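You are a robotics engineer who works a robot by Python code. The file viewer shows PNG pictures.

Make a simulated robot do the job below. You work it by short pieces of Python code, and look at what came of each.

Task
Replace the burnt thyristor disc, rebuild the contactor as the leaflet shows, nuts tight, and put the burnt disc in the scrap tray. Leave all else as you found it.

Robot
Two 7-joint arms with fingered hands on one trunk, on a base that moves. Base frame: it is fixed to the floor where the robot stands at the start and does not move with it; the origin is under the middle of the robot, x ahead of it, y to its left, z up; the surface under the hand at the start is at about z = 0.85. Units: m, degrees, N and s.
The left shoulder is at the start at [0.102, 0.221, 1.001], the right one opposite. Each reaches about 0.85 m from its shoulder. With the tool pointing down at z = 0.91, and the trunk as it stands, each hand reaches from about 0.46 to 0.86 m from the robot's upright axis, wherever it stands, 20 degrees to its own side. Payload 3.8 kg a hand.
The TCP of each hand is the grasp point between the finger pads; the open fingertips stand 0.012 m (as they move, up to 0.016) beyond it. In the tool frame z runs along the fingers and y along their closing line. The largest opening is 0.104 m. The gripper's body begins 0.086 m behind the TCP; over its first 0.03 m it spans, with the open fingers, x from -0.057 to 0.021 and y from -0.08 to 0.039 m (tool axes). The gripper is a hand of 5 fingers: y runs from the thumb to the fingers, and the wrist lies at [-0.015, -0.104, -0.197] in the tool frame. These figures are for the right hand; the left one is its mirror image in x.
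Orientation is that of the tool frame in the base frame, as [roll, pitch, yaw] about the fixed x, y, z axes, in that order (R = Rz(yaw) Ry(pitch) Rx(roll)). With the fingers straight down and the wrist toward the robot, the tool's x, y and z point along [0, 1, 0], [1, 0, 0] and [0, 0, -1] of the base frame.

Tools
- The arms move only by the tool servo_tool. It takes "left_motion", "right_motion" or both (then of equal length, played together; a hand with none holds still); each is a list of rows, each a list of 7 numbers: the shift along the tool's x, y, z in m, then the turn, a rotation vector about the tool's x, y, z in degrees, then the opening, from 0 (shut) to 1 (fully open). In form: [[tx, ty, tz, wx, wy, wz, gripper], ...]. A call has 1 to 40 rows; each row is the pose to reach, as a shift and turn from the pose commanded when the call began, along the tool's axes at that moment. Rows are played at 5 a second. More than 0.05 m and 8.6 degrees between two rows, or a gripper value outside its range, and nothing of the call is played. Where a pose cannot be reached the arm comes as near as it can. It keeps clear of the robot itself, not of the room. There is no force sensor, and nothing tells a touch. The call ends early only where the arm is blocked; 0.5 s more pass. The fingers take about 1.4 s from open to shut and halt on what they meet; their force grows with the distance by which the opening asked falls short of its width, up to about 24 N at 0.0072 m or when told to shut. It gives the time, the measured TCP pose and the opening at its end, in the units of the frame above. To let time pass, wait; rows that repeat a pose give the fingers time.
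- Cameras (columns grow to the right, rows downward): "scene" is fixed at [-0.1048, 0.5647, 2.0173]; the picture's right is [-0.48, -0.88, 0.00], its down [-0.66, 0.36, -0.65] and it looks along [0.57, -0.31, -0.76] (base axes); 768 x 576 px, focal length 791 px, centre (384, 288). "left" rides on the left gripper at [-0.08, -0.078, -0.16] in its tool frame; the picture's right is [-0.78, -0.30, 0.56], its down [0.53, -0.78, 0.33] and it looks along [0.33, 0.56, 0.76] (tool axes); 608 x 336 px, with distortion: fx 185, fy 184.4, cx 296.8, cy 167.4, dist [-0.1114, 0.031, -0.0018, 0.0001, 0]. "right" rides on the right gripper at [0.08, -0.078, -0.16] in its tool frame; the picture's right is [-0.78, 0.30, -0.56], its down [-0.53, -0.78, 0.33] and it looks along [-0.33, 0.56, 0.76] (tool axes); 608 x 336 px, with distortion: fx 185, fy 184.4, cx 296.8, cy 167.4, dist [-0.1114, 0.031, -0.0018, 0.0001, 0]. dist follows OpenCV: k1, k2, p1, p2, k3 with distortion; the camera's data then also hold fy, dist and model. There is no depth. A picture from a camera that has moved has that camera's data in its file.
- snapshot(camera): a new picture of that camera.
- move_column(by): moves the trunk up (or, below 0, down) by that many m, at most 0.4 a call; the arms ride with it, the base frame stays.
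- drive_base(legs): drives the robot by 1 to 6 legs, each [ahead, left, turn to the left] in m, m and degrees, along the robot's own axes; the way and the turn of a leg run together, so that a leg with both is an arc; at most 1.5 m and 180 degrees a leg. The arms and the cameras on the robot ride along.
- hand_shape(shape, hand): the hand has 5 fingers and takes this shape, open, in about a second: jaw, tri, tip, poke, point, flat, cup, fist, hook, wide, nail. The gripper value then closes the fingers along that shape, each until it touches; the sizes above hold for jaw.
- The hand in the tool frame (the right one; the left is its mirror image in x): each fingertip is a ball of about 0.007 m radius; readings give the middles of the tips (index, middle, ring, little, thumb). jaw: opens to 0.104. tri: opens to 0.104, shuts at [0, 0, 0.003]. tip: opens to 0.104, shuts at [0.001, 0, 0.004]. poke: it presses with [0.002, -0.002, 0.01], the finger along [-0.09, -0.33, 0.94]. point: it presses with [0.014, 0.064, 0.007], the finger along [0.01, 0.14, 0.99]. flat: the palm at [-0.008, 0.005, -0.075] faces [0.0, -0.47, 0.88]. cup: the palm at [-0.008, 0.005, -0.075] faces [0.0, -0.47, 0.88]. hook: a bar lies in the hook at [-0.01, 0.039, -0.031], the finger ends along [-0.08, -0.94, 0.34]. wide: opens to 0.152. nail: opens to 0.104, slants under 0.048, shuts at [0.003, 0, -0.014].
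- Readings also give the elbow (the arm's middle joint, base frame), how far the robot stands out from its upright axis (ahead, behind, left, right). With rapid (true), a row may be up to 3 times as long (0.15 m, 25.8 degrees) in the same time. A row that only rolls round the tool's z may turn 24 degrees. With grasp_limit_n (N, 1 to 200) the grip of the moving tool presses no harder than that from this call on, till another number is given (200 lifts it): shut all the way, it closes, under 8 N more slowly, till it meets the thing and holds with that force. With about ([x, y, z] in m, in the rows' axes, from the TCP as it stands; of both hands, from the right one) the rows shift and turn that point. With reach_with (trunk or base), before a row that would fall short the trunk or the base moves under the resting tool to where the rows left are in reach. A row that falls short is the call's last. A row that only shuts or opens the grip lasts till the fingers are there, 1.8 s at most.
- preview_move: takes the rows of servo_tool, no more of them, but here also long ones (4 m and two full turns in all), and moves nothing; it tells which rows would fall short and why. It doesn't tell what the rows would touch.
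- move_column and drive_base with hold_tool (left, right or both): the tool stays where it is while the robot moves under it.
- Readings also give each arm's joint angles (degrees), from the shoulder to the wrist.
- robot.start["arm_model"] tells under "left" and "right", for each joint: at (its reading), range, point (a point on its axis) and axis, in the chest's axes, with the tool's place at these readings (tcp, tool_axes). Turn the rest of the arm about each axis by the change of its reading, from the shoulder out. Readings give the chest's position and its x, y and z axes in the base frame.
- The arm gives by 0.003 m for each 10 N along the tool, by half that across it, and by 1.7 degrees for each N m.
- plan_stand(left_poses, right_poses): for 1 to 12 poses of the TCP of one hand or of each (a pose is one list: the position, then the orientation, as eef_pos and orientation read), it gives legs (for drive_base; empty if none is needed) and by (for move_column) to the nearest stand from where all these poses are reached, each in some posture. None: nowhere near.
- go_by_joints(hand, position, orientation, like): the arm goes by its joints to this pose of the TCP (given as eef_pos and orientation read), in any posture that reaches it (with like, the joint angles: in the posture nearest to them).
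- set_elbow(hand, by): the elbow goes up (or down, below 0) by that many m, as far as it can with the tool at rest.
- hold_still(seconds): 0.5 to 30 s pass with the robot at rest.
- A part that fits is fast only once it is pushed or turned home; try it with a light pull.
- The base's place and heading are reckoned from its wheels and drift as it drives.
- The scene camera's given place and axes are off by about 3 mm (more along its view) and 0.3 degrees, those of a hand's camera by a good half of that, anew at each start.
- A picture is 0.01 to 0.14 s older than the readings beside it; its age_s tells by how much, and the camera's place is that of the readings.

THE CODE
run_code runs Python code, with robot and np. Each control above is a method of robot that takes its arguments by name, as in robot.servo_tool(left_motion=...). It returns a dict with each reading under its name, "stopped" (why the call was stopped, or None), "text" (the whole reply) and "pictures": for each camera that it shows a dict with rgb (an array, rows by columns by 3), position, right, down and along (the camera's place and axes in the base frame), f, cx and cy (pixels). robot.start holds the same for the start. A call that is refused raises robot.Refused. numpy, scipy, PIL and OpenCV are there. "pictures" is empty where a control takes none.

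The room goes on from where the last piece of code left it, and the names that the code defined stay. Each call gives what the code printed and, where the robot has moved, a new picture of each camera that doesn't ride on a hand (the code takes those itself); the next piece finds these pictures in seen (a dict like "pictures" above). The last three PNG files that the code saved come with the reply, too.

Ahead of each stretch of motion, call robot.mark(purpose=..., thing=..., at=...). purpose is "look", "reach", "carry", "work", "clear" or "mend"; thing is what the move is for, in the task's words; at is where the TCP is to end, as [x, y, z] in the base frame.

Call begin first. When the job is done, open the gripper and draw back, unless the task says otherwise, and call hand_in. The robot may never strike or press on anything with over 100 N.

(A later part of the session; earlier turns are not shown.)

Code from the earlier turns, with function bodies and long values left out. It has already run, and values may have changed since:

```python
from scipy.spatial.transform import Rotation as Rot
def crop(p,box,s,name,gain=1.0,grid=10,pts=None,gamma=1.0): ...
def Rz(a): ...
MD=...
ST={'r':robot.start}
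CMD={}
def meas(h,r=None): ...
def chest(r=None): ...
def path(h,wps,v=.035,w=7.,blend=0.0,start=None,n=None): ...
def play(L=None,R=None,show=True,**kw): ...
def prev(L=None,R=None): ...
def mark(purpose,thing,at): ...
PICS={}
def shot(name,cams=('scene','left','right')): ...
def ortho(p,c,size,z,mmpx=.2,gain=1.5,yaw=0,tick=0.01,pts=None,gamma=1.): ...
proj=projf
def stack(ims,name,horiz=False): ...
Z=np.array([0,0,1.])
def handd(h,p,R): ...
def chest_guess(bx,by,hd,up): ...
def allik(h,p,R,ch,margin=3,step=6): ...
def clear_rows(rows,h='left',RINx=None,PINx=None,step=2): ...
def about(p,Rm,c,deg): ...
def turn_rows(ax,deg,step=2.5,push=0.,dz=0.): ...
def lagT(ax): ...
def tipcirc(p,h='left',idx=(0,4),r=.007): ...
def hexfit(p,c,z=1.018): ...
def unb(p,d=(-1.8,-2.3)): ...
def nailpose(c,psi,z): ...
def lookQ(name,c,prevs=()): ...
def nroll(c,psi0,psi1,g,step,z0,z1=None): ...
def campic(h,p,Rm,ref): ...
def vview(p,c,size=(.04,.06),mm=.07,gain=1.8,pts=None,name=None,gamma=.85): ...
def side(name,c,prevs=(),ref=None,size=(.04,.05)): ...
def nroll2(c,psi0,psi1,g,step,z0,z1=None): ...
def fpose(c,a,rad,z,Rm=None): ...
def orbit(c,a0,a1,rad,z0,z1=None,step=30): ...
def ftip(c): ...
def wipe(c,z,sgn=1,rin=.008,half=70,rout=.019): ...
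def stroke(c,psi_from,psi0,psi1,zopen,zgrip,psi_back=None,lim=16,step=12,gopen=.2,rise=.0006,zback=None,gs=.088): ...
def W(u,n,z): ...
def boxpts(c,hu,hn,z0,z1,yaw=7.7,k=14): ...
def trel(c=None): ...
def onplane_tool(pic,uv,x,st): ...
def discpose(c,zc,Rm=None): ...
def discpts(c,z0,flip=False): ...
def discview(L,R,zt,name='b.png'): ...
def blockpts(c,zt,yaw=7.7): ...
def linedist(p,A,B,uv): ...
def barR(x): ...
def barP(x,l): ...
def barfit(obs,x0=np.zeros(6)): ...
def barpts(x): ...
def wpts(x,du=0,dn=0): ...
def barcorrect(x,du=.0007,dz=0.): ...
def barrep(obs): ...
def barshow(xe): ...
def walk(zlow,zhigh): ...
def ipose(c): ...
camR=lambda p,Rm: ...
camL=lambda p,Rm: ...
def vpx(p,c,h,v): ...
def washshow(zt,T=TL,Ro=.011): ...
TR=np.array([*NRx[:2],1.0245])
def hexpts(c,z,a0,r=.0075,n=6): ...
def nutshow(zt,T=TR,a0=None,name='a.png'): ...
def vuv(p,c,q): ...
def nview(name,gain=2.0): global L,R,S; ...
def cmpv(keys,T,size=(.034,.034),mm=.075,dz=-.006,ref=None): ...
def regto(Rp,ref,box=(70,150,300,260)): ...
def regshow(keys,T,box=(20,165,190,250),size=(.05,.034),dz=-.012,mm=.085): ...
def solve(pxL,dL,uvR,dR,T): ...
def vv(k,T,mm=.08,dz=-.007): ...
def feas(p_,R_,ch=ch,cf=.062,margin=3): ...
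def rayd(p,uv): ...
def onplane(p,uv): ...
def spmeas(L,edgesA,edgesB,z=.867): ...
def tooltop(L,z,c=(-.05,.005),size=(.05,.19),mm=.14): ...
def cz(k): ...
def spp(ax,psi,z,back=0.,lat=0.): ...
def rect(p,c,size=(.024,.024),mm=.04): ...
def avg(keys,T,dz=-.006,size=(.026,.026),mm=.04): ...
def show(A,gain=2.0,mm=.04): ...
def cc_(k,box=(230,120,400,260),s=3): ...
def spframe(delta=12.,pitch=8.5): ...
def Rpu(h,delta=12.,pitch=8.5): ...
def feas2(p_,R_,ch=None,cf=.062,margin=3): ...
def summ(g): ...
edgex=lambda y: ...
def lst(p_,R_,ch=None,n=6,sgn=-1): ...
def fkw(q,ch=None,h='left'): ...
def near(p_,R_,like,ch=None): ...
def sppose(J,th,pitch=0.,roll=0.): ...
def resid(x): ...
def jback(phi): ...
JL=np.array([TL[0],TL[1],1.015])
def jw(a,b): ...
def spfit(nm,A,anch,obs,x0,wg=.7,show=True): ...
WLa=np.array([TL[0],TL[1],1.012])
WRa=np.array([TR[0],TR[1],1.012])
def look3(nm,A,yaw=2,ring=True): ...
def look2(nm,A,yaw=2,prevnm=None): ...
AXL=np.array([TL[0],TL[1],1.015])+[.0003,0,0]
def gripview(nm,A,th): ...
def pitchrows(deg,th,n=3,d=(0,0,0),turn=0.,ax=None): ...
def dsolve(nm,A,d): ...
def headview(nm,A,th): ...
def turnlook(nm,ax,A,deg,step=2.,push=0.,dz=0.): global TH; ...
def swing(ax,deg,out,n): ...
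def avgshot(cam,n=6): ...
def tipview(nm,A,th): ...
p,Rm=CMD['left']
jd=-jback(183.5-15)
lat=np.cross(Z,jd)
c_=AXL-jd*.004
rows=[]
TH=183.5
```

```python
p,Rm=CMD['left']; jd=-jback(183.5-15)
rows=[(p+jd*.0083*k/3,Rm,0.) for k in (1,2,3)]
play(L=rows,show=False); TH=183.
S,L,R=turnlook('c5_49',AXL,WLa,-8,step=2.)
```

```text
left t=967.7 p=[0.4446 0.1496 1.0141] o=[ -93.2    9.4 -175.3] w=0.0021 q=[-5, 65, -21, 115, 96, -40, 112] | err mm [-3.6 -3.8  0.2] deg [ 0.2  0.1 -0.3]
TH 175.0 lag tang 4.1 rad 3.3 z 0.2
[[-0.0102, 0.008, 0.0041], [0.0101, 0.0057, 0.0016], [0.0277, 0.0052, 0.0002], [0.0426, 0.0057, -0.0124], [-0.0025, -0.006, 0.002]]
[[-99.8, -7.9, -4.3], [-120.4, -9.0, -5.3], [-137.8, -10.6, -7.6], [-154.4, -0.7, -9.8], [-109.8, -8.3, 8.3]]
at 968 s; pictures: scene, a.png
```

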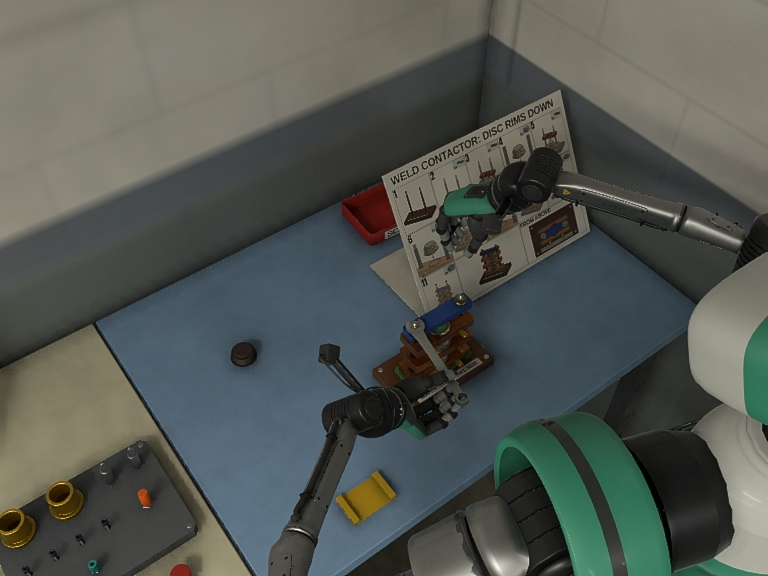

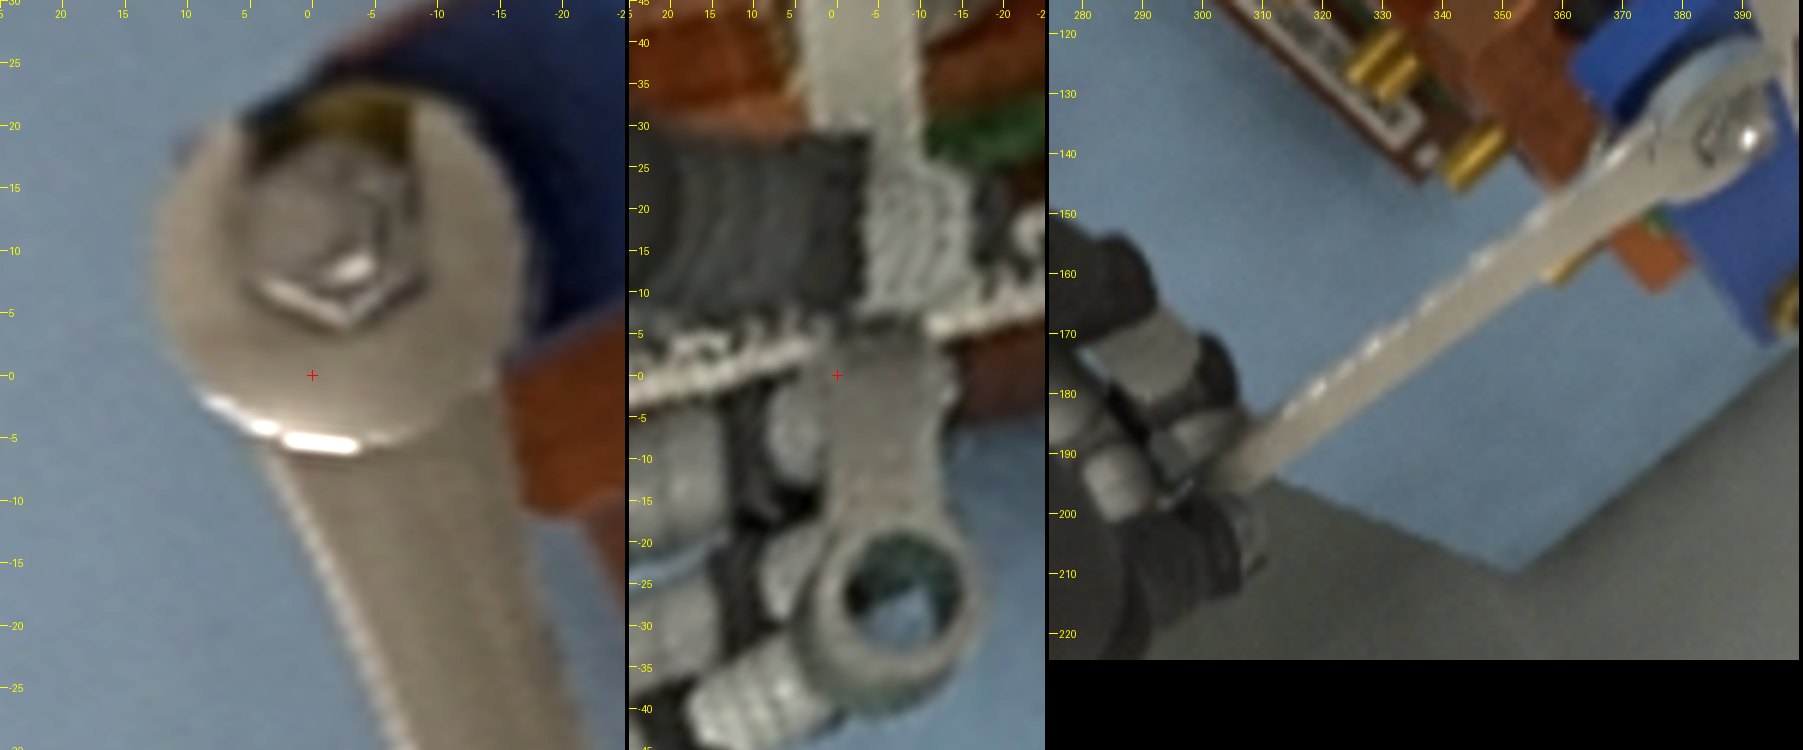

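```python
S,L,R=turnlook('c5_50',AXL,WLa,-3,step=1.,push=-.001)
```

```text
left t=968.6 p=[0.4474 0.1515 1.0165] o=[ -92.7    9.8 -178.1] w=0.0019 q=[-4, 64, -21, 113, 100, -44, 106] | err mm [-0.3 -7.7  2.6] deg [-0.3 -0.3 -0.1]
TH 172.0 lag tang 7.7 rad -0.6 z 2.6
[[-0.0057, 0.0082, 0.0038], [0.0107, 0.0061, 0.0031], [0.0263, 0.0052, -0.0006], [0.0413, 0.0058, -0.0133], [-0.001, -0.0051, 0.0014]]
[[-101.2, -12.0, -2.8], [-117.5, -14.2, -3.5], [-133.5, -13.3, -5.1], [-150.2, -3.3, -7.6], [-108.3, -11.4, 9.6]]
at 969 s; pictures: scene, a.png
```

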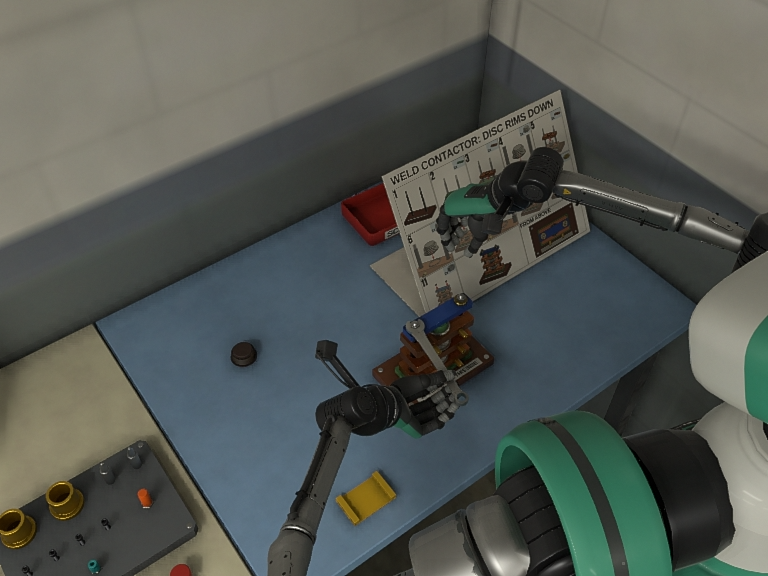

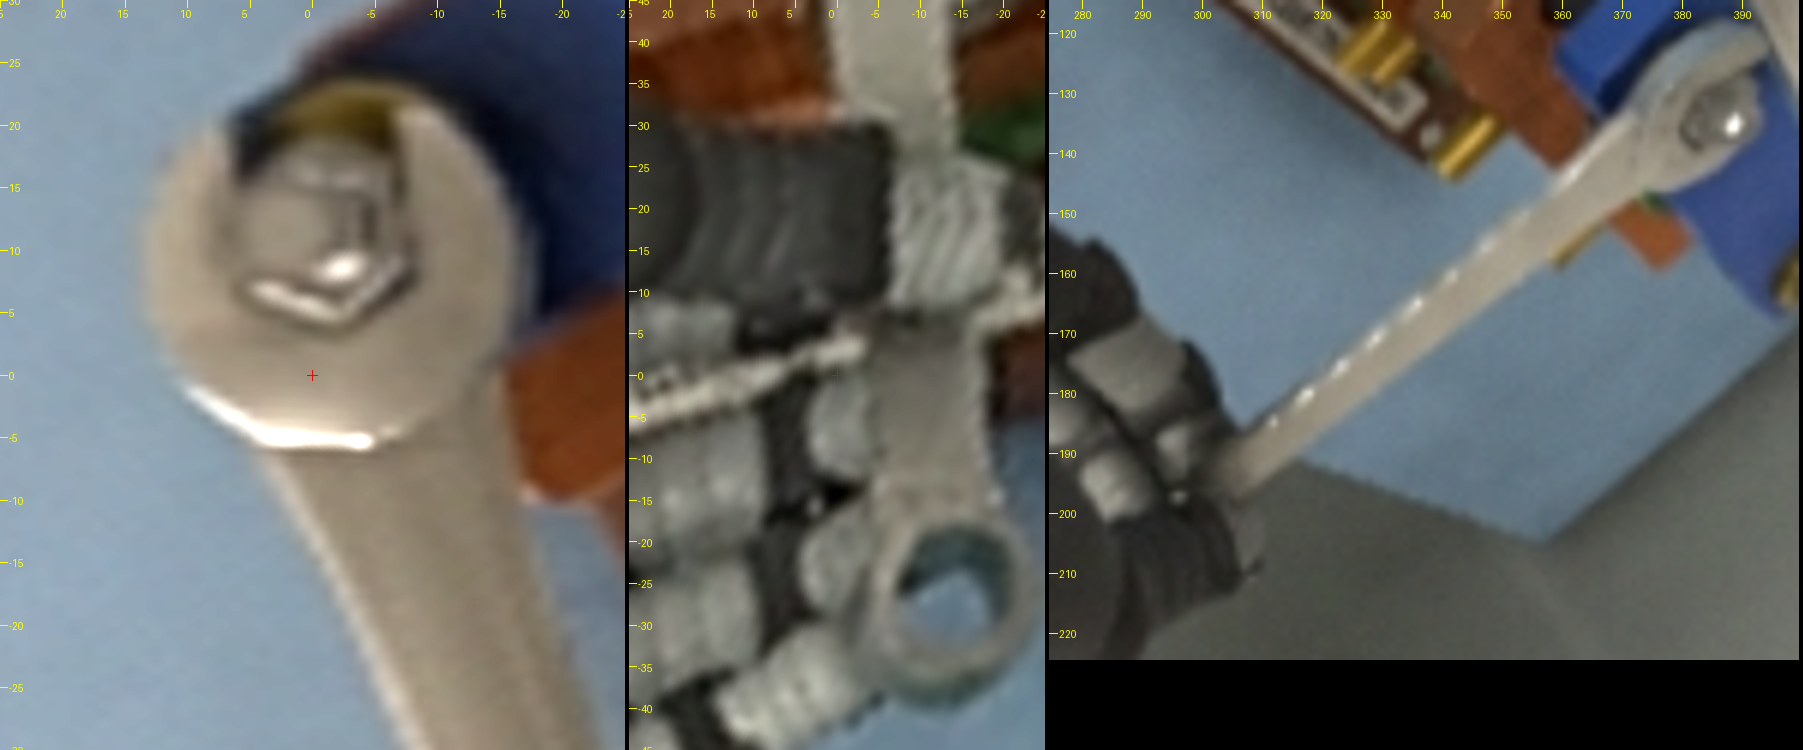

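```python
S,L,R=turnlook('c5_51',AXL,WLa,-1.5,step=.75)
print(ST['r']['robot x, y, heading'],ST['r']['chest position'])
ims=[ortho(PICS[nm,'r'],WLa,(.04,.04),1.018,mmpx=.08,gain=1.9,yaw=-15,tick=.005) for nm in ('c5_47','c5_49','c5_50','c5_51')]
stack(ims,'b.png',True)
stack([crop(PICS[nm,'s'],(365,285,505,425),5,None,gain=1.6) for nm in ('c5_47','c5_51')],'c.png',True)
```

```text
left t=969.4 p=[0.4478 0.1532 1.0165] o=[ -92.9    9.4 -179.5] w=0.0016 q=[-4, 64, -21, 112, 101, -46, 105] | err mm [-0.3 -8.9  2.6] deg [-0.1  0.1 -0. ]
TH 170.5 lag tang 8.8 rad -1.0 z 2.6
[[-0.0057, 0.0082, 0.0038], [0.0107, 0.0061, 0.0031], [0.0263, 0.0052, -0.0006], [0.0426, 0.0065, -0.0122], [-0.0008, -0.006, 0.0026]]
[[-100.8, -13.0, -2.8], [-117.2, -15.3, -3.4], [-133.2, -14.4, -4.9], [-150.9, -5.7, -8.3], [-107.9, -13.8, 10.4]]
[0.0266, 0.0752, -11.8] [-0.0005, 0.0801, 1.3417]
at 969 s; pictures: scene, a.png, c.png
```

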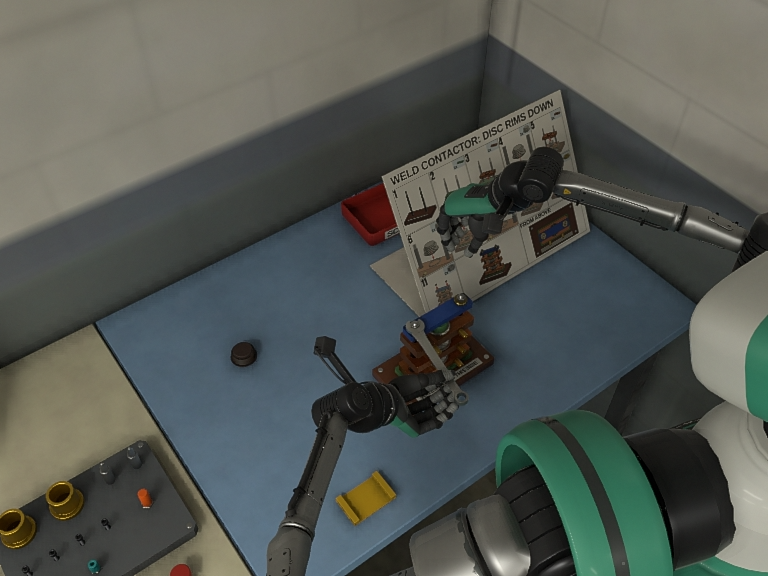

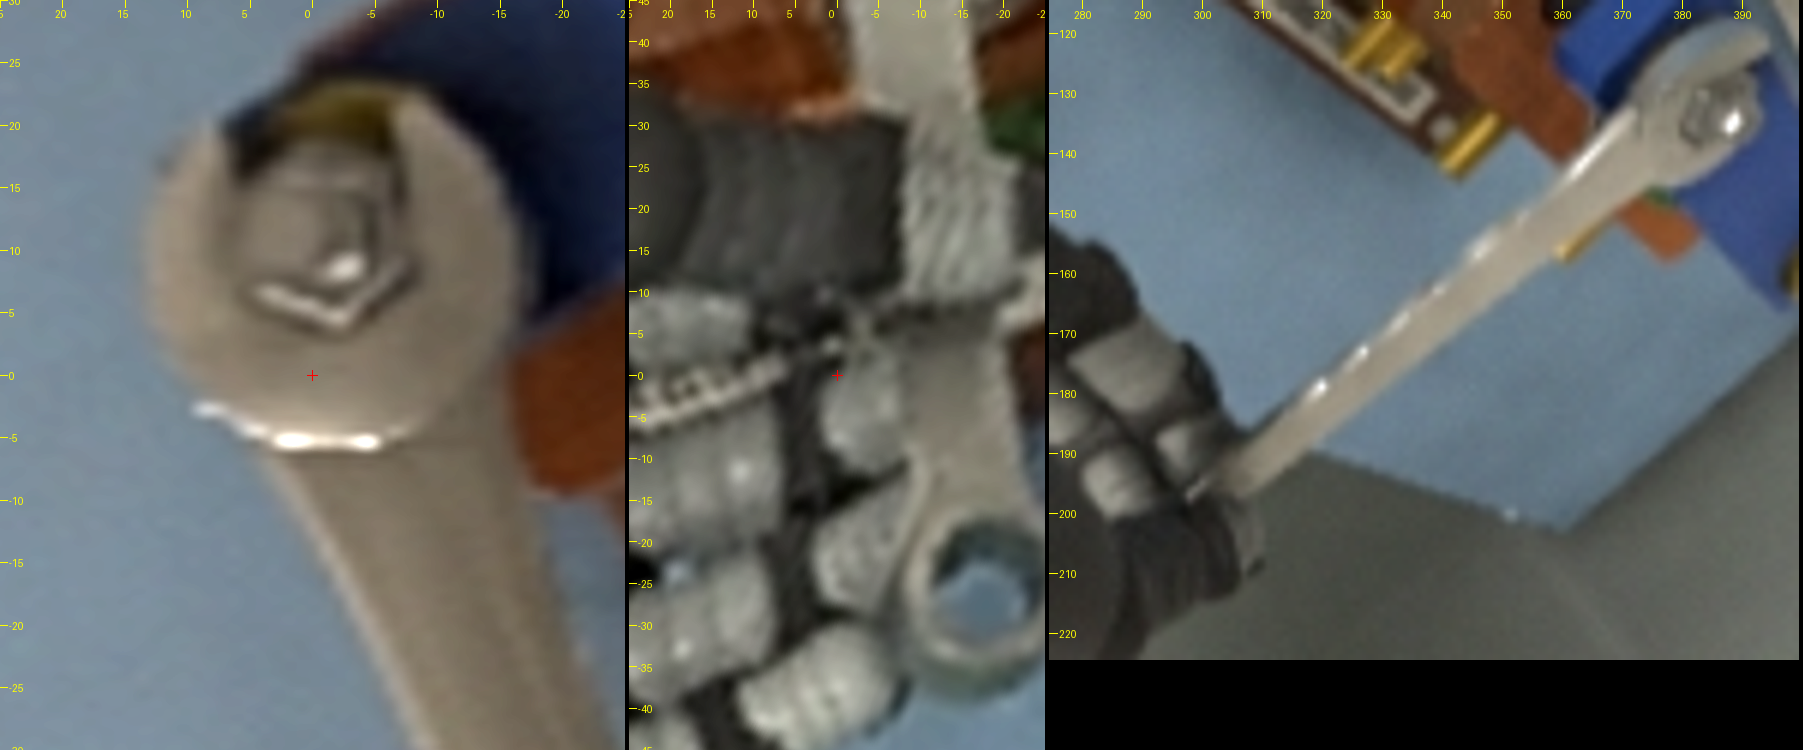

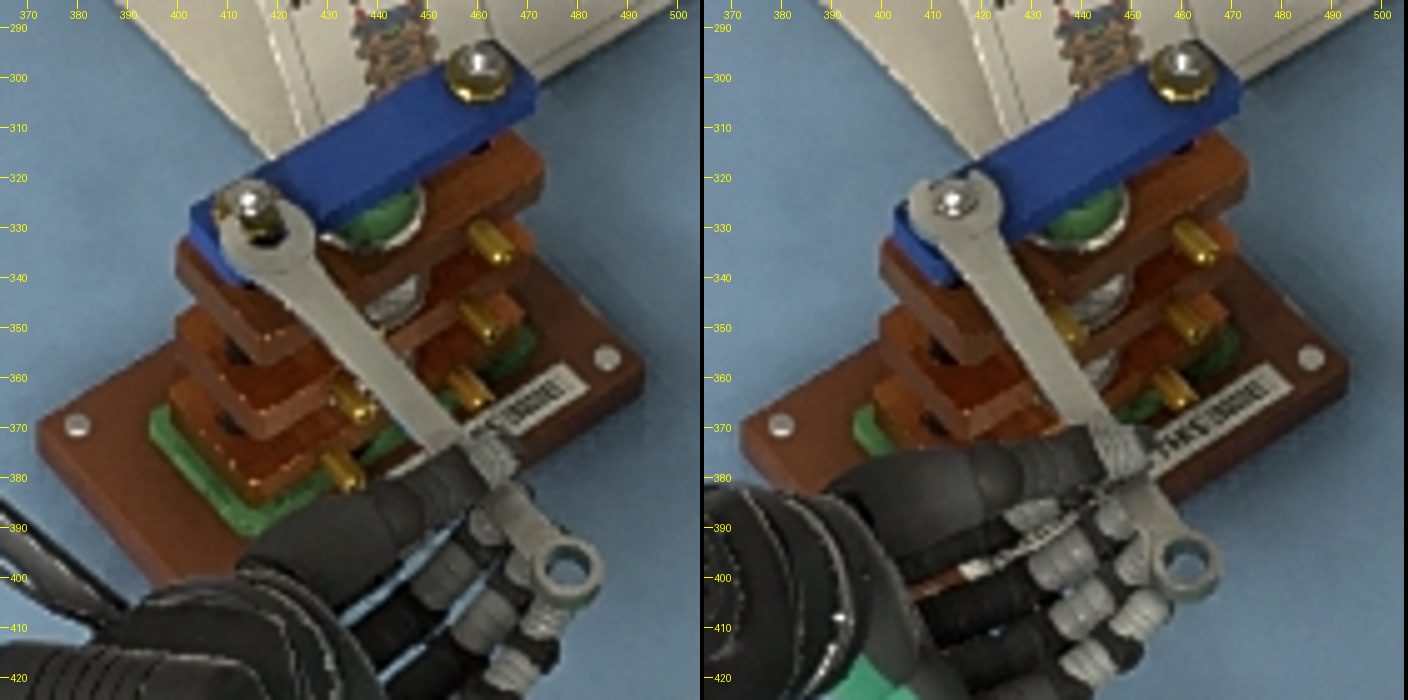

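```python
Ra=avgshot('right',6)
ortho(Ra,WRa,(.036,.036),1.018,mmpx=.04,gain=2.0,yaw=0,tick=.002).save('a.png')
JIN3=np.array([-.105,.025,.018]); RIN3=np.array(Rot.from_matrix(np.array([[-.9679,-.1408,-.2083],[.1836,.1701,-.9682],[.1718,-.9753,-.1388]])).as_matrix())
ch=chest()
for th in (258,243,228,213,198,183,170,160):
    pp,RR=sppose([TR[0],TR[1],1.015],th); g=[a for a in allik('left',pp,RR,ch,step=4) if a[0][5]<0]; gg=[a for a in g if a[1]>.062]; gg.sort(key=lambda a:a[2][2])
    print(th,pp.round(3),len(g),len(gg),int(handd('left',pp,RR)*1e3),[a[0].round().astype(int).tolist() for a in (gg[:1]+gg[len(gg)//2:len(gg)//2+1]+gg[-1:])])
```

```text
258 [ 0.548 -0.057  1.02 ] 39 27 60 [[19, -15, -39, 82, -39, -81, -138], [43, 3, -69, 82, -6, -92, -113], [105, -16, -142, 82, 68, -61, -64]]
243 [ 0.521 -0.047  1.02 ] 42 42 54 [[10, -6, -40, 98, -31, -76, -153], [54, 17, -86, 98, 9, -85, -109], [110, -10, -144, 98, 51, -56, -59]]
228 [ 0.497 -0.032  1.02 ] 35 35 50 [[5, 4, -38, 111, -16, -71, -167], [56, 30, -90, 111, 10, -74, -115], [109, 2, -143, 111, 31, -54, -61]]
213 [ 0.479 -0.01   1.02 ] 34 34 51 [[-6, 1, -25, 119, -1, -66, 163], [44, 42, -78, 119, 12, -61, -136], [106, 19, -143, 119, 12, -48, -74]]
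198 [0.466 0.015 1.02 ] 31 31 53 [[-10, 1, -13, 122, 19, -71, 136], [27, 49, -59, 122, 27, -48, -168], [103, 37, -142, 122, 2, -33, -92]]
183 [0.46  0.043 1.02 ] 32 32 45 [[-6, 2, -3, 119, 36, -81, 116], [2, 37, -24, 119, 51, -58, 141], [102, 51, -140, 119, 11, -13, -123]]
170 [0.461 0.068 1.02 ] 36 36 26 [[0, 0, 6, 112, 44, -94, 100], [8, 44, -24, 112, 72, -60, 122], [103, 54, -141, 112, 141, -8, 96]]
160 [0.466 0.087 1.02 ] 36 36 12 [[7, 1, 9, 105, 48, -102, 90], [12, 44, -23, 105, 82, -68, 107], [102, 55, -139, 105, 156, -23, 73]]
at 969 s; pictures: a.png
```

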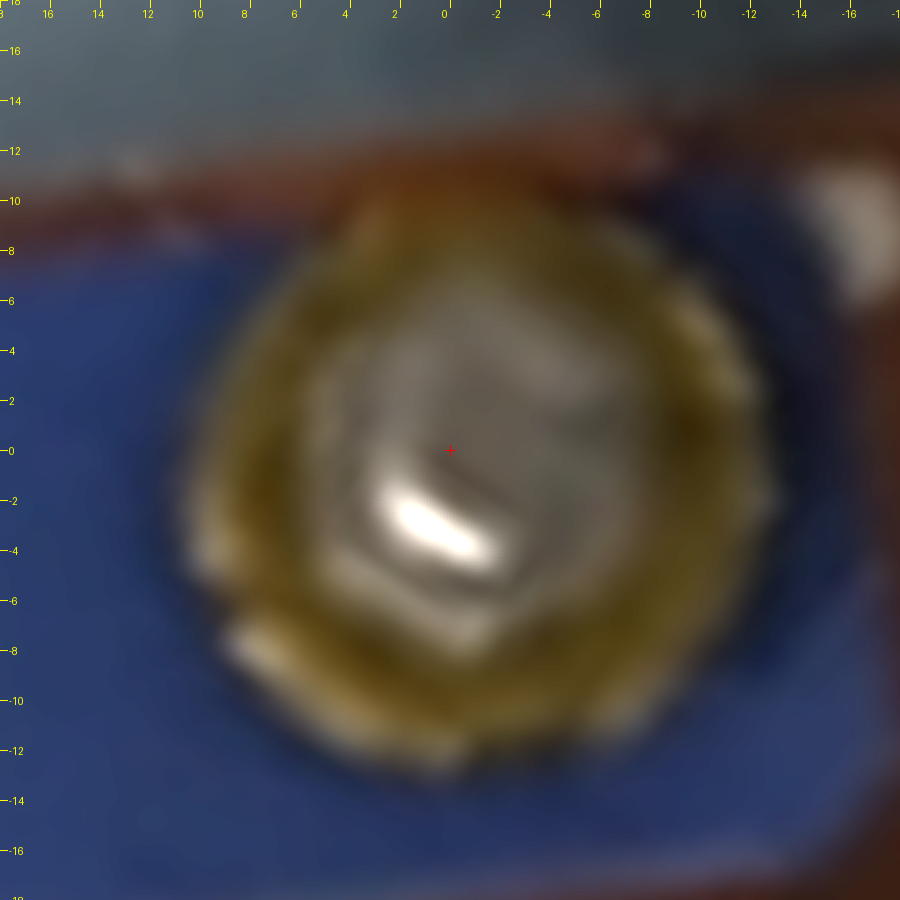

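```python
print(MD['left']['rng'])
JR=np.array([TR[0],TR[1],1.015])
rows=[(*sppose(JL+.03*jback(165)+[0,0,.01],181),0.)]+[(*sppose(JR+.016*jback(th-15),th),0.) for th in range(195,260,3)]
print(prev(L=rows)[:500])
for (bx,by,hd_,up) in ((.0266,.0753,-11.8,.313),(.0266,.0753,-11.8,.356),(.0266,.0753,-11.8,.25),(0.,-.03,-11.8,.313),(0.,-.06,-5,.313),(-.05,-.05,0,.313)):
    ch=chest_guess(bx,by,hd_,up); print((bx,by,hd_,up))
    for th in (228,243,255):
        pp,RR=sppose(JR+.016*jback(th-15),th); g=[a for a in allik('left',pp,RR,ch,step=3) if a[0][5]<0 and a[1]>.055 and a[0][6]>0]; g.sort(key=lambda a:a[0][6])
        print('  ',th,[(a[0].round().astype(int).tolist(),(ch[1].T@(a[2]-ch[0])).round(2).tolist()) for a in (g[:1]+g[-1:])])
```

```text
[[ -66.  170.]
 [ -23.  147.]
 [-147.  147.]
 [   2.  144.]
 [-164.  164.]
 [-115.  115.]
 [-172.  172.]]
left hand would fall short: row 11, 12, 13, 14, 15, 16, 17, 18, 19, 20, 21, 22, 23 (row 11: the arm would meet the robot's body; short by 0.007 m and 3.0 degrees; another posture of the arm reaches the last pose; with reach_with the robot looks for a place from which the rows are in reach)
left fingertips at the last pose, as now bent (base frame): [[0.542, -0.064, 1.013], [0.541, -0.081, 1.011], [0.536, -0.096, 1.009], [0.524, -0.11, 1.007], [0.543, -0.072, 1.025]]
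(0.0266, 0.0753, -11.8, 0.313)
   228 []
   243 []
   255 []
(0.0266, 0.0753, -11.8, 0.356)
   228 []
   243 []
   255 []
(0.0266, 0.0753, -11.8, 0.25)
   228 []
   243 []
   255 []
(0.0, -0.03, -11.8, 0.313)
   228 [([-14, -20, -10, 122, -13, -63, 150], [0.0, 0.12, -0.27]), ([-10, -4, -17, 122, -10, -66, 167], [0.02, 0.19, -0.29])]
   243 []
   255 []
(0.0, -0.06, -5, 0.313)
   228 [([-12, -17, -11, 120, -8, -65, 147], [0.01, 0.13, -0.28]), ([-5, 3, -21, 120, -3, -66, 168], [0.04, 0.23, -0.29])]
   243 []
   255 []
(-0.05, -0.05, 0, 0.313)
   228 [([1, -19, -12, 106, -7, -64, 147], [0.07, 0.12, -0.27]), ([7, 0, -25, 106, 0, -65, 167], [0.1, 0.21, -0.29])]
   243 []
   255 []
at 969 s; pictures: scene
```

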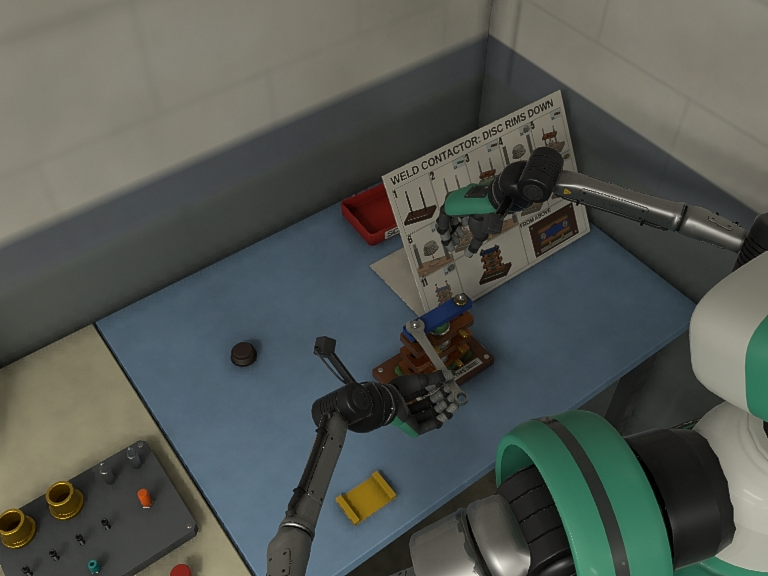

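```python
rows=turn_rows(AXL,8.5,2.9); p,Rm=rows[-1][:2]; jb=jback(165.5); lat=Rz(180.5-180)@[0,1,0]
for d,a,dz in ((.003,0,0),(.007,0,0.0003),(.011,-1,.0006),(.015,-3,.001)):
    Q=Rot.from_rotvec(lat*np.radians(a)).as_matrix(); rows.append((p+jb*d+[0,0,dz],Q@Rm,0.))
t=prev(L=rows); assert t.startswith('every'),t
mark('clear','left nut',rows[-1][0])
play(L=rows); TH=180.5; print(lagT(AXL))
S,L,R=headview('c5_52',WLa,TH)
```

```text
left t=971.2 p=[0.4313 0.1504 1.0159] o=[ -92.6   12.5 -171.2] w=0.0015 q=[-11, 70, -22, 121, 91, -29, 118] | err mm [-1.1  0.8  1. ] deg [ 0.  -0.  -0.3]
lag tang -0.8 rad 1.1 z 1.0
[[-0.0057, 0.0082, 0.0038], [0.0108, 0.0061, 0.0022], [0.0265, 0.0023, -0.0006], [0.042, 0.0033, -0.0126], [-0.0008, -0.006, 0.0026]]
[[-117.3, 3.1, -3.0], [-133.9, 2.2, -4.5], [-150.3, 2.4, -4.1], [-166.9, 12.2, -7.9], [-125.1, 2.5, 9.8]]
at 971 s; pictures: scene, a.png, b.png
```

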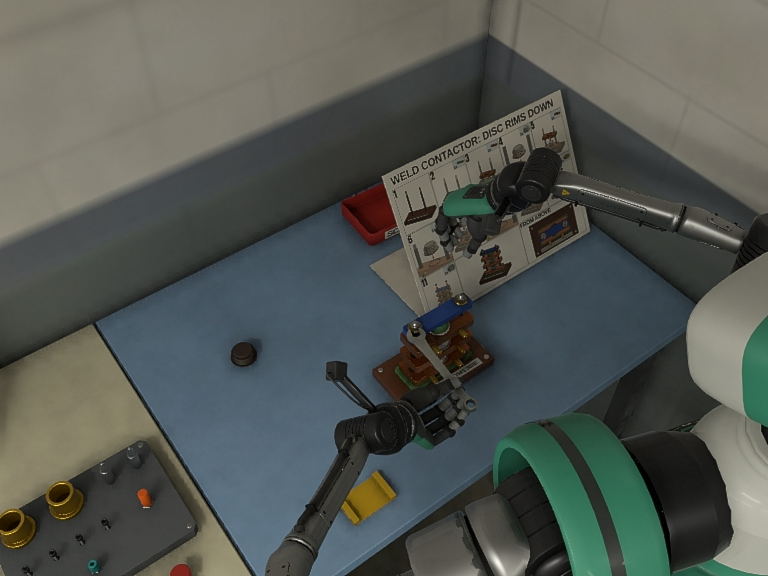

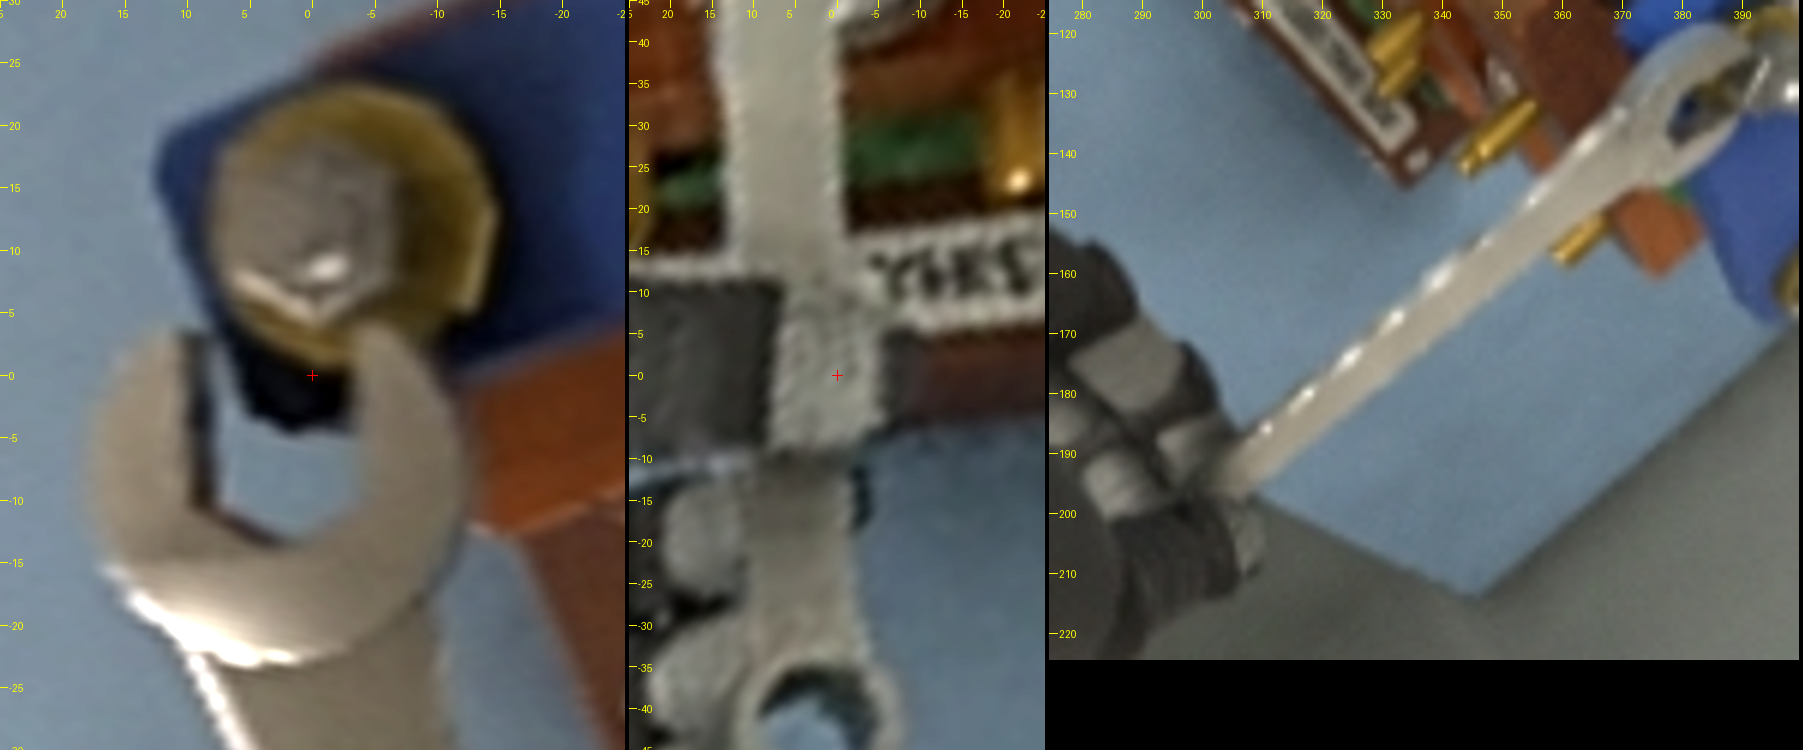

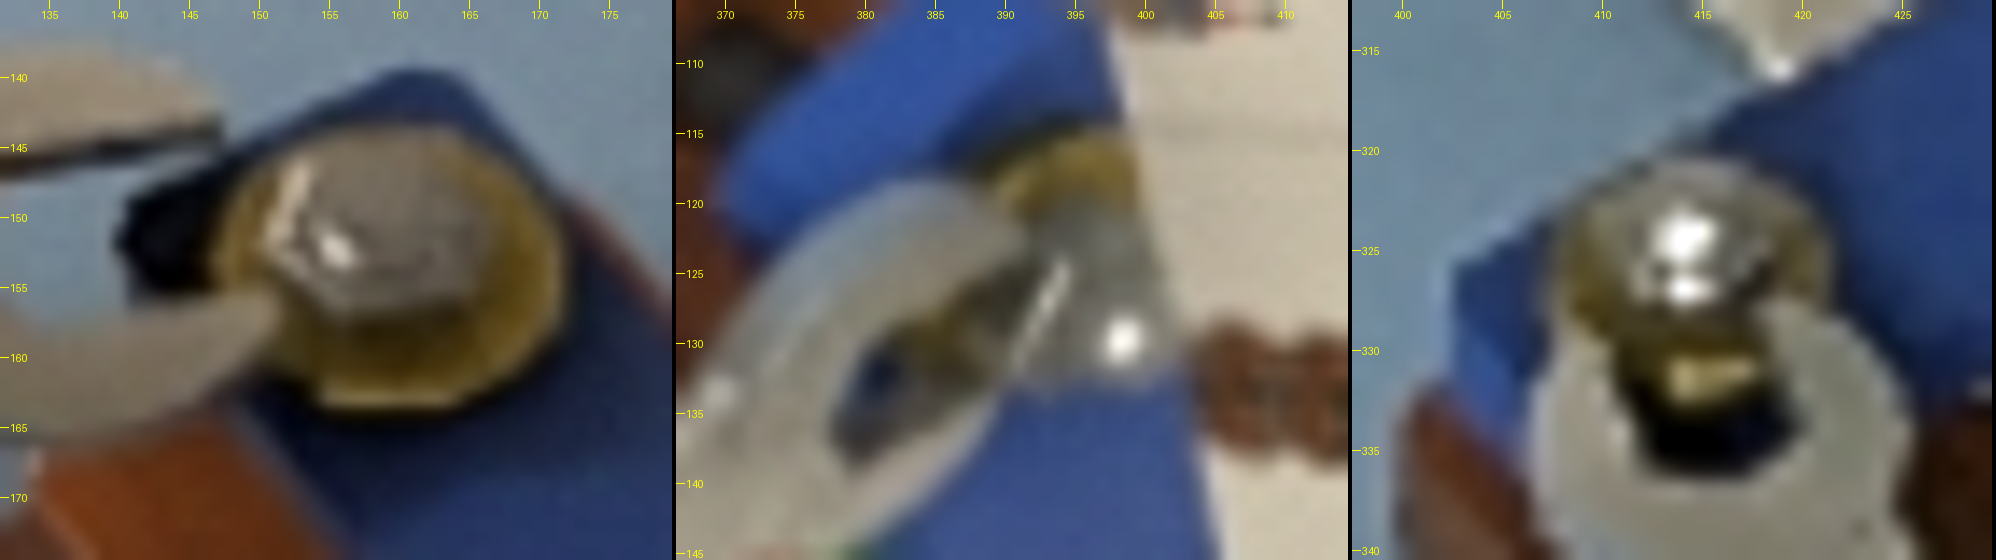

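```python
Su=unb(S,(-.5,-.9)); ring_px=proj(Su,WLa+Rz(TH-180)@[-.125-.043,.0030,.006])[0]
Jw,Rs=spfit('c5_52',WLa,{'r':(159.3,153.3),'l':(393.4,125.5),'s':(414,326.1)},
 {'r':{'lt':(147.3,142.3),'rt':(151,155.5)},'l':{'lt':(391.5,123),'rt':(389.8,134.5),'seat':(377.3,135.5)},'s':{'lt':(409.8,329.5),'rt':(417.7,327.5),'seat':(417,336.5),'ring':tuple(ring_px)}},[-18,0,3,3,0,0])
P_,R_=meas('left'); dr=Rot.from_rotvec(Rs[:,1]*np.radians(4)).as_matrix()
JIN3=R_.T@dr@(Jw-P_); RIN3=R_.T@dr@Rs; print(JIN3,RIN3)
pA,RA=sppose(JL+.028*jback(168)+[0,0,.009],183); pB,RB=sppose(JR+.027*jback(180)+[0,.012,.009],193); pC,RC=sppose(JR+.019*jback(180)+[.001,0,.007],195)
rows=path('left',[(pA,RA,0.,.006),(pB,RB,0.,.016),(pC,RC,0.,.006)],v=.016,w=2.5,blend=.6)
t=prev(L=rows); print(len(rows),t[:100]); assert t.startswith('every'),t
clear_rows(rows)
mark('carry','spanner',pC)
play(L=rows); TH=195.
S,L,R=headview('c5_53',WRa,TH)
```

```text
J-A [-16.2   7.8   1.7] head,pitch,roll [ 2.  -0.  -2.4] res [-0.4  1.3 -0.5  0.1  0.1  0.3  0.6 -0.5  0.6  1.  -0.7  0.5 -0.3  0.3 -0.6  0.5 -0.8 -1.3  1.1 -0.1]
[[-101.2, -2.0, -4.9], [-117.8, -2.4, -6.3], [-134.2, -1.7, -5.9], [-150.5, 8.6, -9.3], [-109.1, -2.9, 7.9]]
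[-0.103   0.0322  0.0149] [[-0.9516 -0.1061 -0.2885]
 [ 0.277   0.111  -0.9544]
 [ 0.1332 -0.9881 -0.0762]]
14 every row is in reach
left fingertips at the last pose, as now bent (base frame): [[0.453, 0.022, 1.
65 75 71 70 72 72 68
left t=974.4 p=[0.4453 0.0229 1.0235] o=[ -94.8   16.8 -159.2] w=0.0013 q=[-6, 28, -25, 125, 29, -55, 151] | err mm [-0.8  0.2 -0.7] deg [ 0.2  0.1 -0.5]
[[-0.0037, 0.0081, 0.0043], [0.0108, 0.0061, 0.0022], [0.0265, 0.0023, -0.0006], [0.0425, 0.0024, -0.0128], [0.0025, -0.0067, 0.0033]]
[[-120.7, 2.3, 4.5], [-135.4, 2.8, 2.4], [-151.7, 3.6, 1.7], [-168.5, 14.1, -2.0], [-130.9, 1.0, 16.9]]
at 974 s; pictures: scene, a.png, b.png
```

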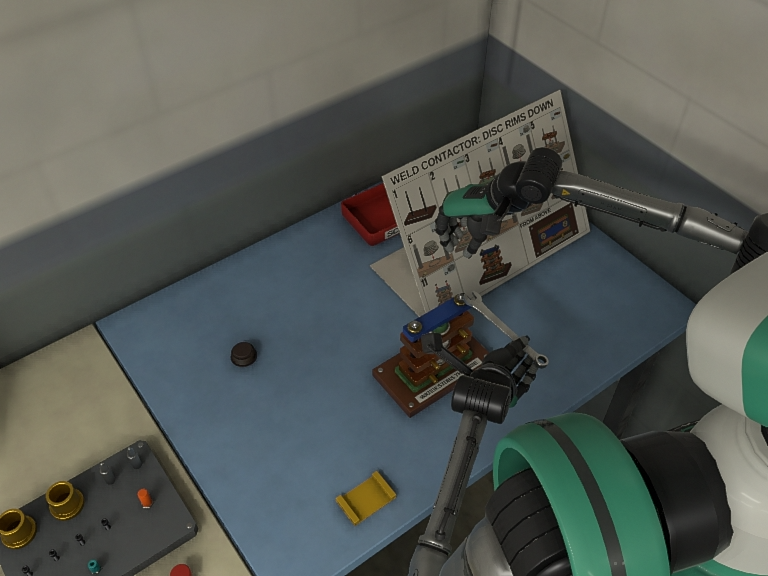

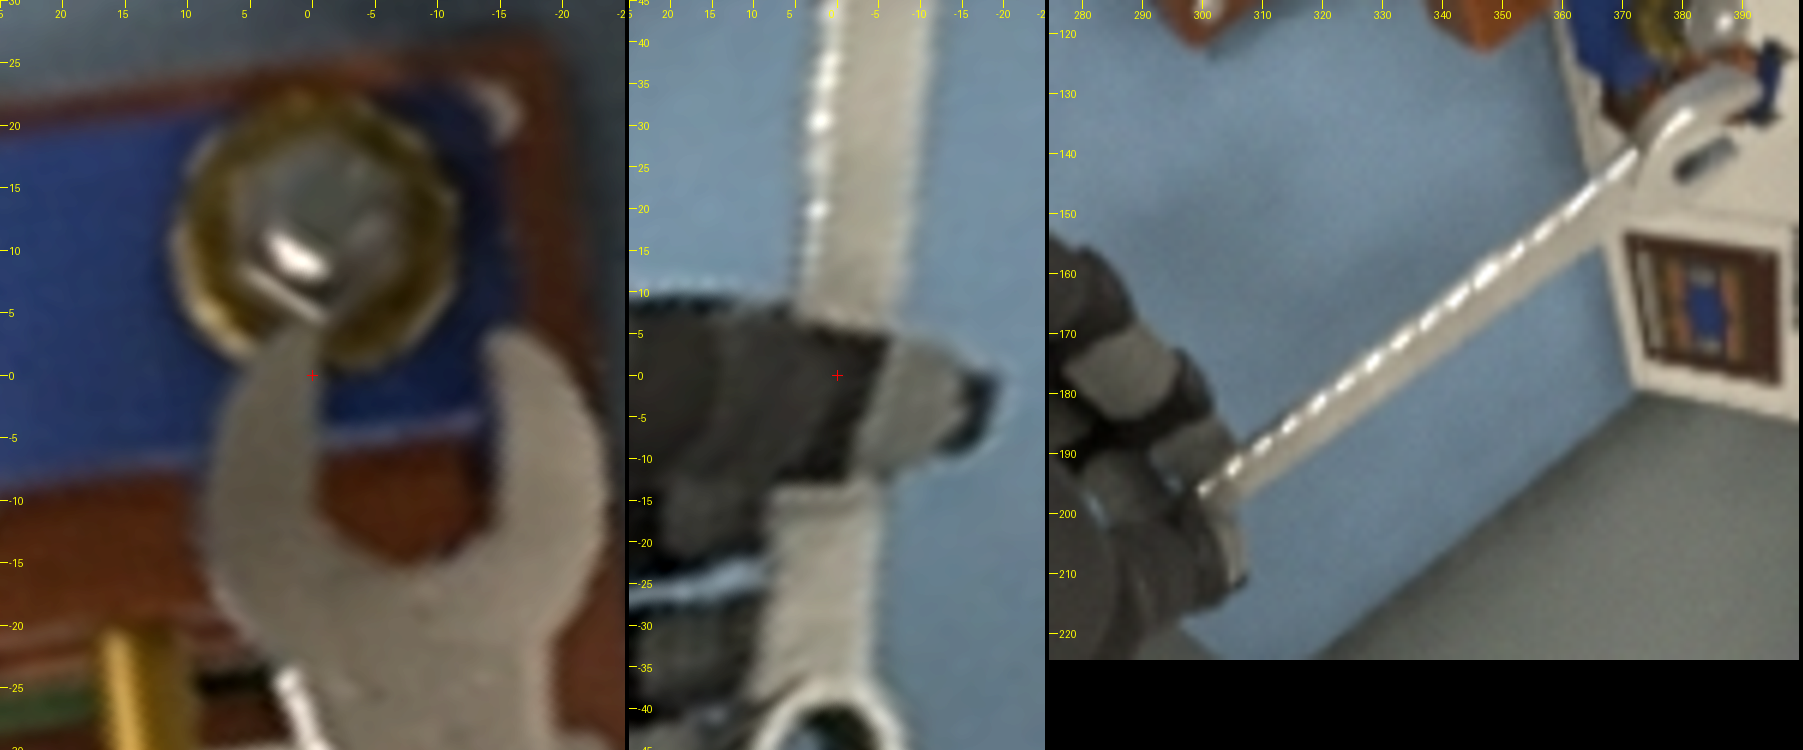

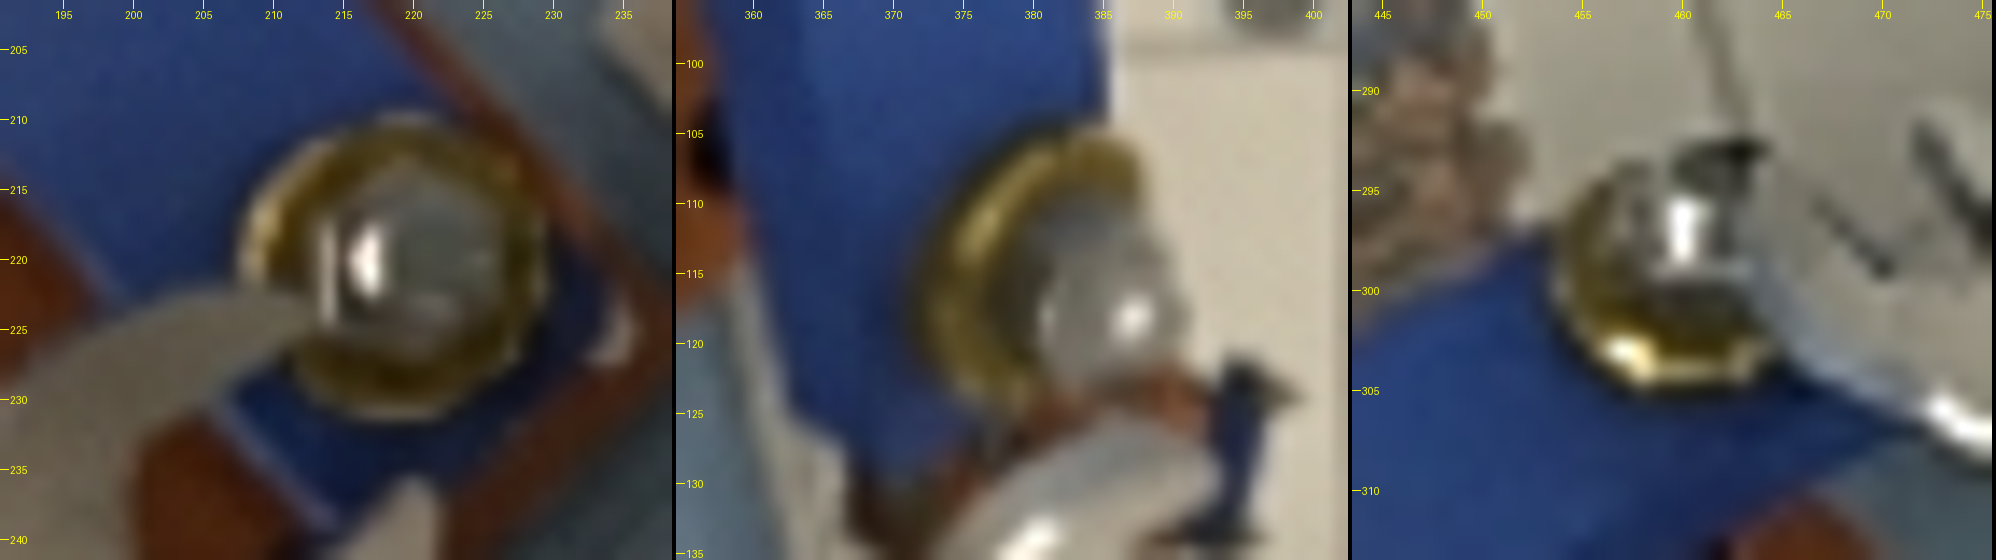

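```python
a=crop(S,(450,282,490,314),20,None,gain=1.5,grid=5); b=crop(L,(365,100,405,155),14,None,gain=1.3,grid=5)
stack([a,b],'a.png',True)
def rpx(R,A,yaw,a,b,c0=-.012): return tuple(proj(R,np.array([*(A+Rz(yaw)@[c0+a*1e-3,b*1e-3,0])[:2],1.018]))[0])
def spx(S,A,th,a,b): return tuple(proj(unb(S,(-.5,-.9)),np.array([*(A+Rz(th-180)@[-.125+a*1e-3,b*1e-3,0])[:2],1.018]))[0])
```

```text
at 974 s; pictures: a.png
```

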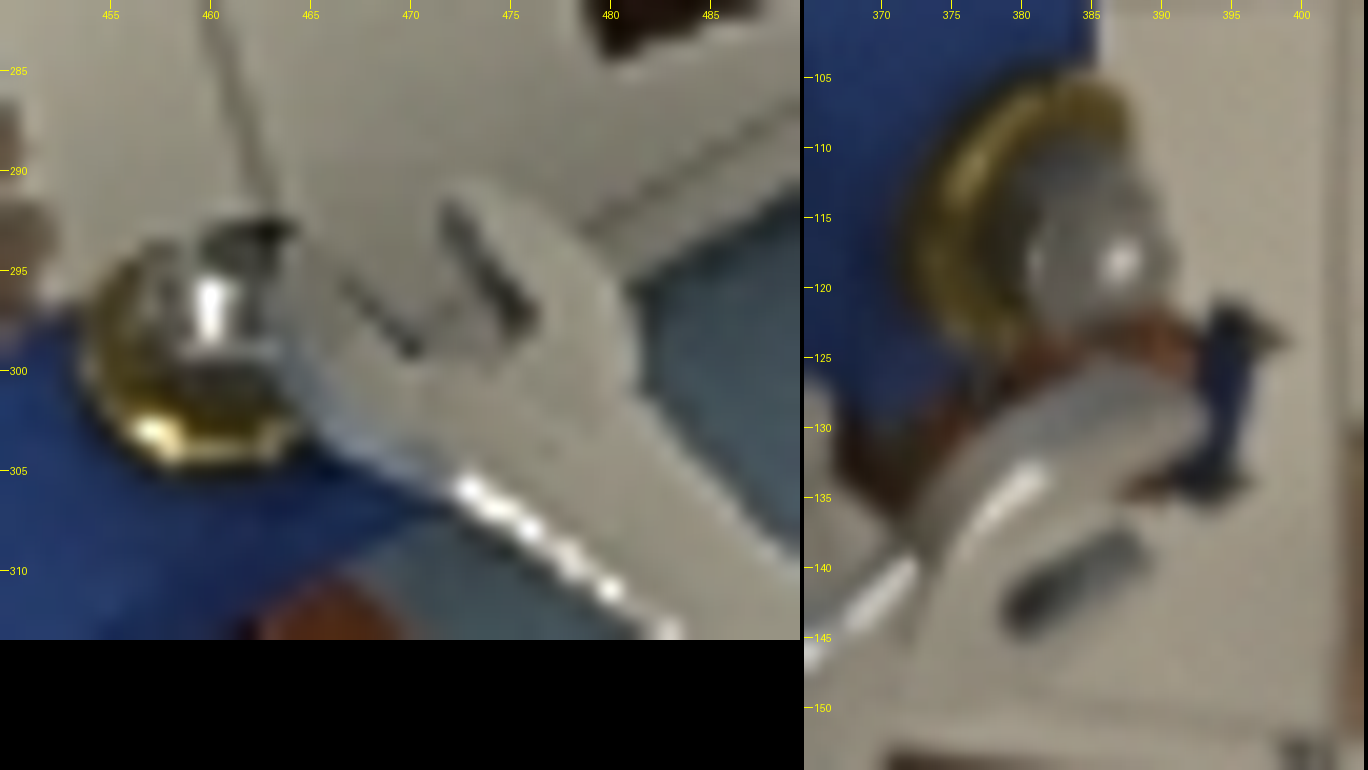

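```python
Jw,Rs=spfit('c5_53',WRa,{'r':rpx(R,WRa,0,11.4,-.3),'l':(381.3,114.8),'s':(460.3,298.5)},
 {'r':{'lt':rpx(R,WRa,0,3.8,-.3),'rt':rpx(R,WRa,0,3.3,-14.3),'seat':rpx(R,WRa,0,-15.7,-8),'lc':rpx(R,WRa,0,-11.5,-.6),'rc':rpx(R,WRa,0,-12,-14.8)},'l':{'lt':(393.7,130.7),'rt':(389.5,140),'seat':(378.5,142.5)},'s':{'lt':(464.8,293.7),'rt':(472.3,290.7),'seat':(474.3,300),'ring':spx(S,WRa,195,-46,.5)}},[-18,0,3,15,0,0])
P_,R_=meas('left'); print(R_.T@(Jw-P_),R_.T@Rs)
```

```text
J-A [-22.   -4.8  22.6] head,pitch,roll [13.3  6.6 10.3] res [-0.2  0.1  0.1  1.  -0.2 -0.9  0.1 -0.8  0.2 -0.6 -0.6  0.3  0.3  0.  -0.1  0.8  0.5 -0.4  0.   0.7 -0.2 -0.2  0.1 -0.3  0.3  0.3]
[[-99.6, -2.9, -6.3], [-114.4, -3.0, -6.7], [-130.8, -2.4, -5.6], [-148.1, 7.1, -9.1], [-108.2, -2.0, 7.2]]
[-0.1024  0.018   0.0164] [[-0.976  -0.1555 -0.1528]
 [ 0.1631 -0.0558 -0.985 ]
 [ 0.1446 -0.9863  0.0798]]
at 974 s; pictures: none, as the robot has not moved
```

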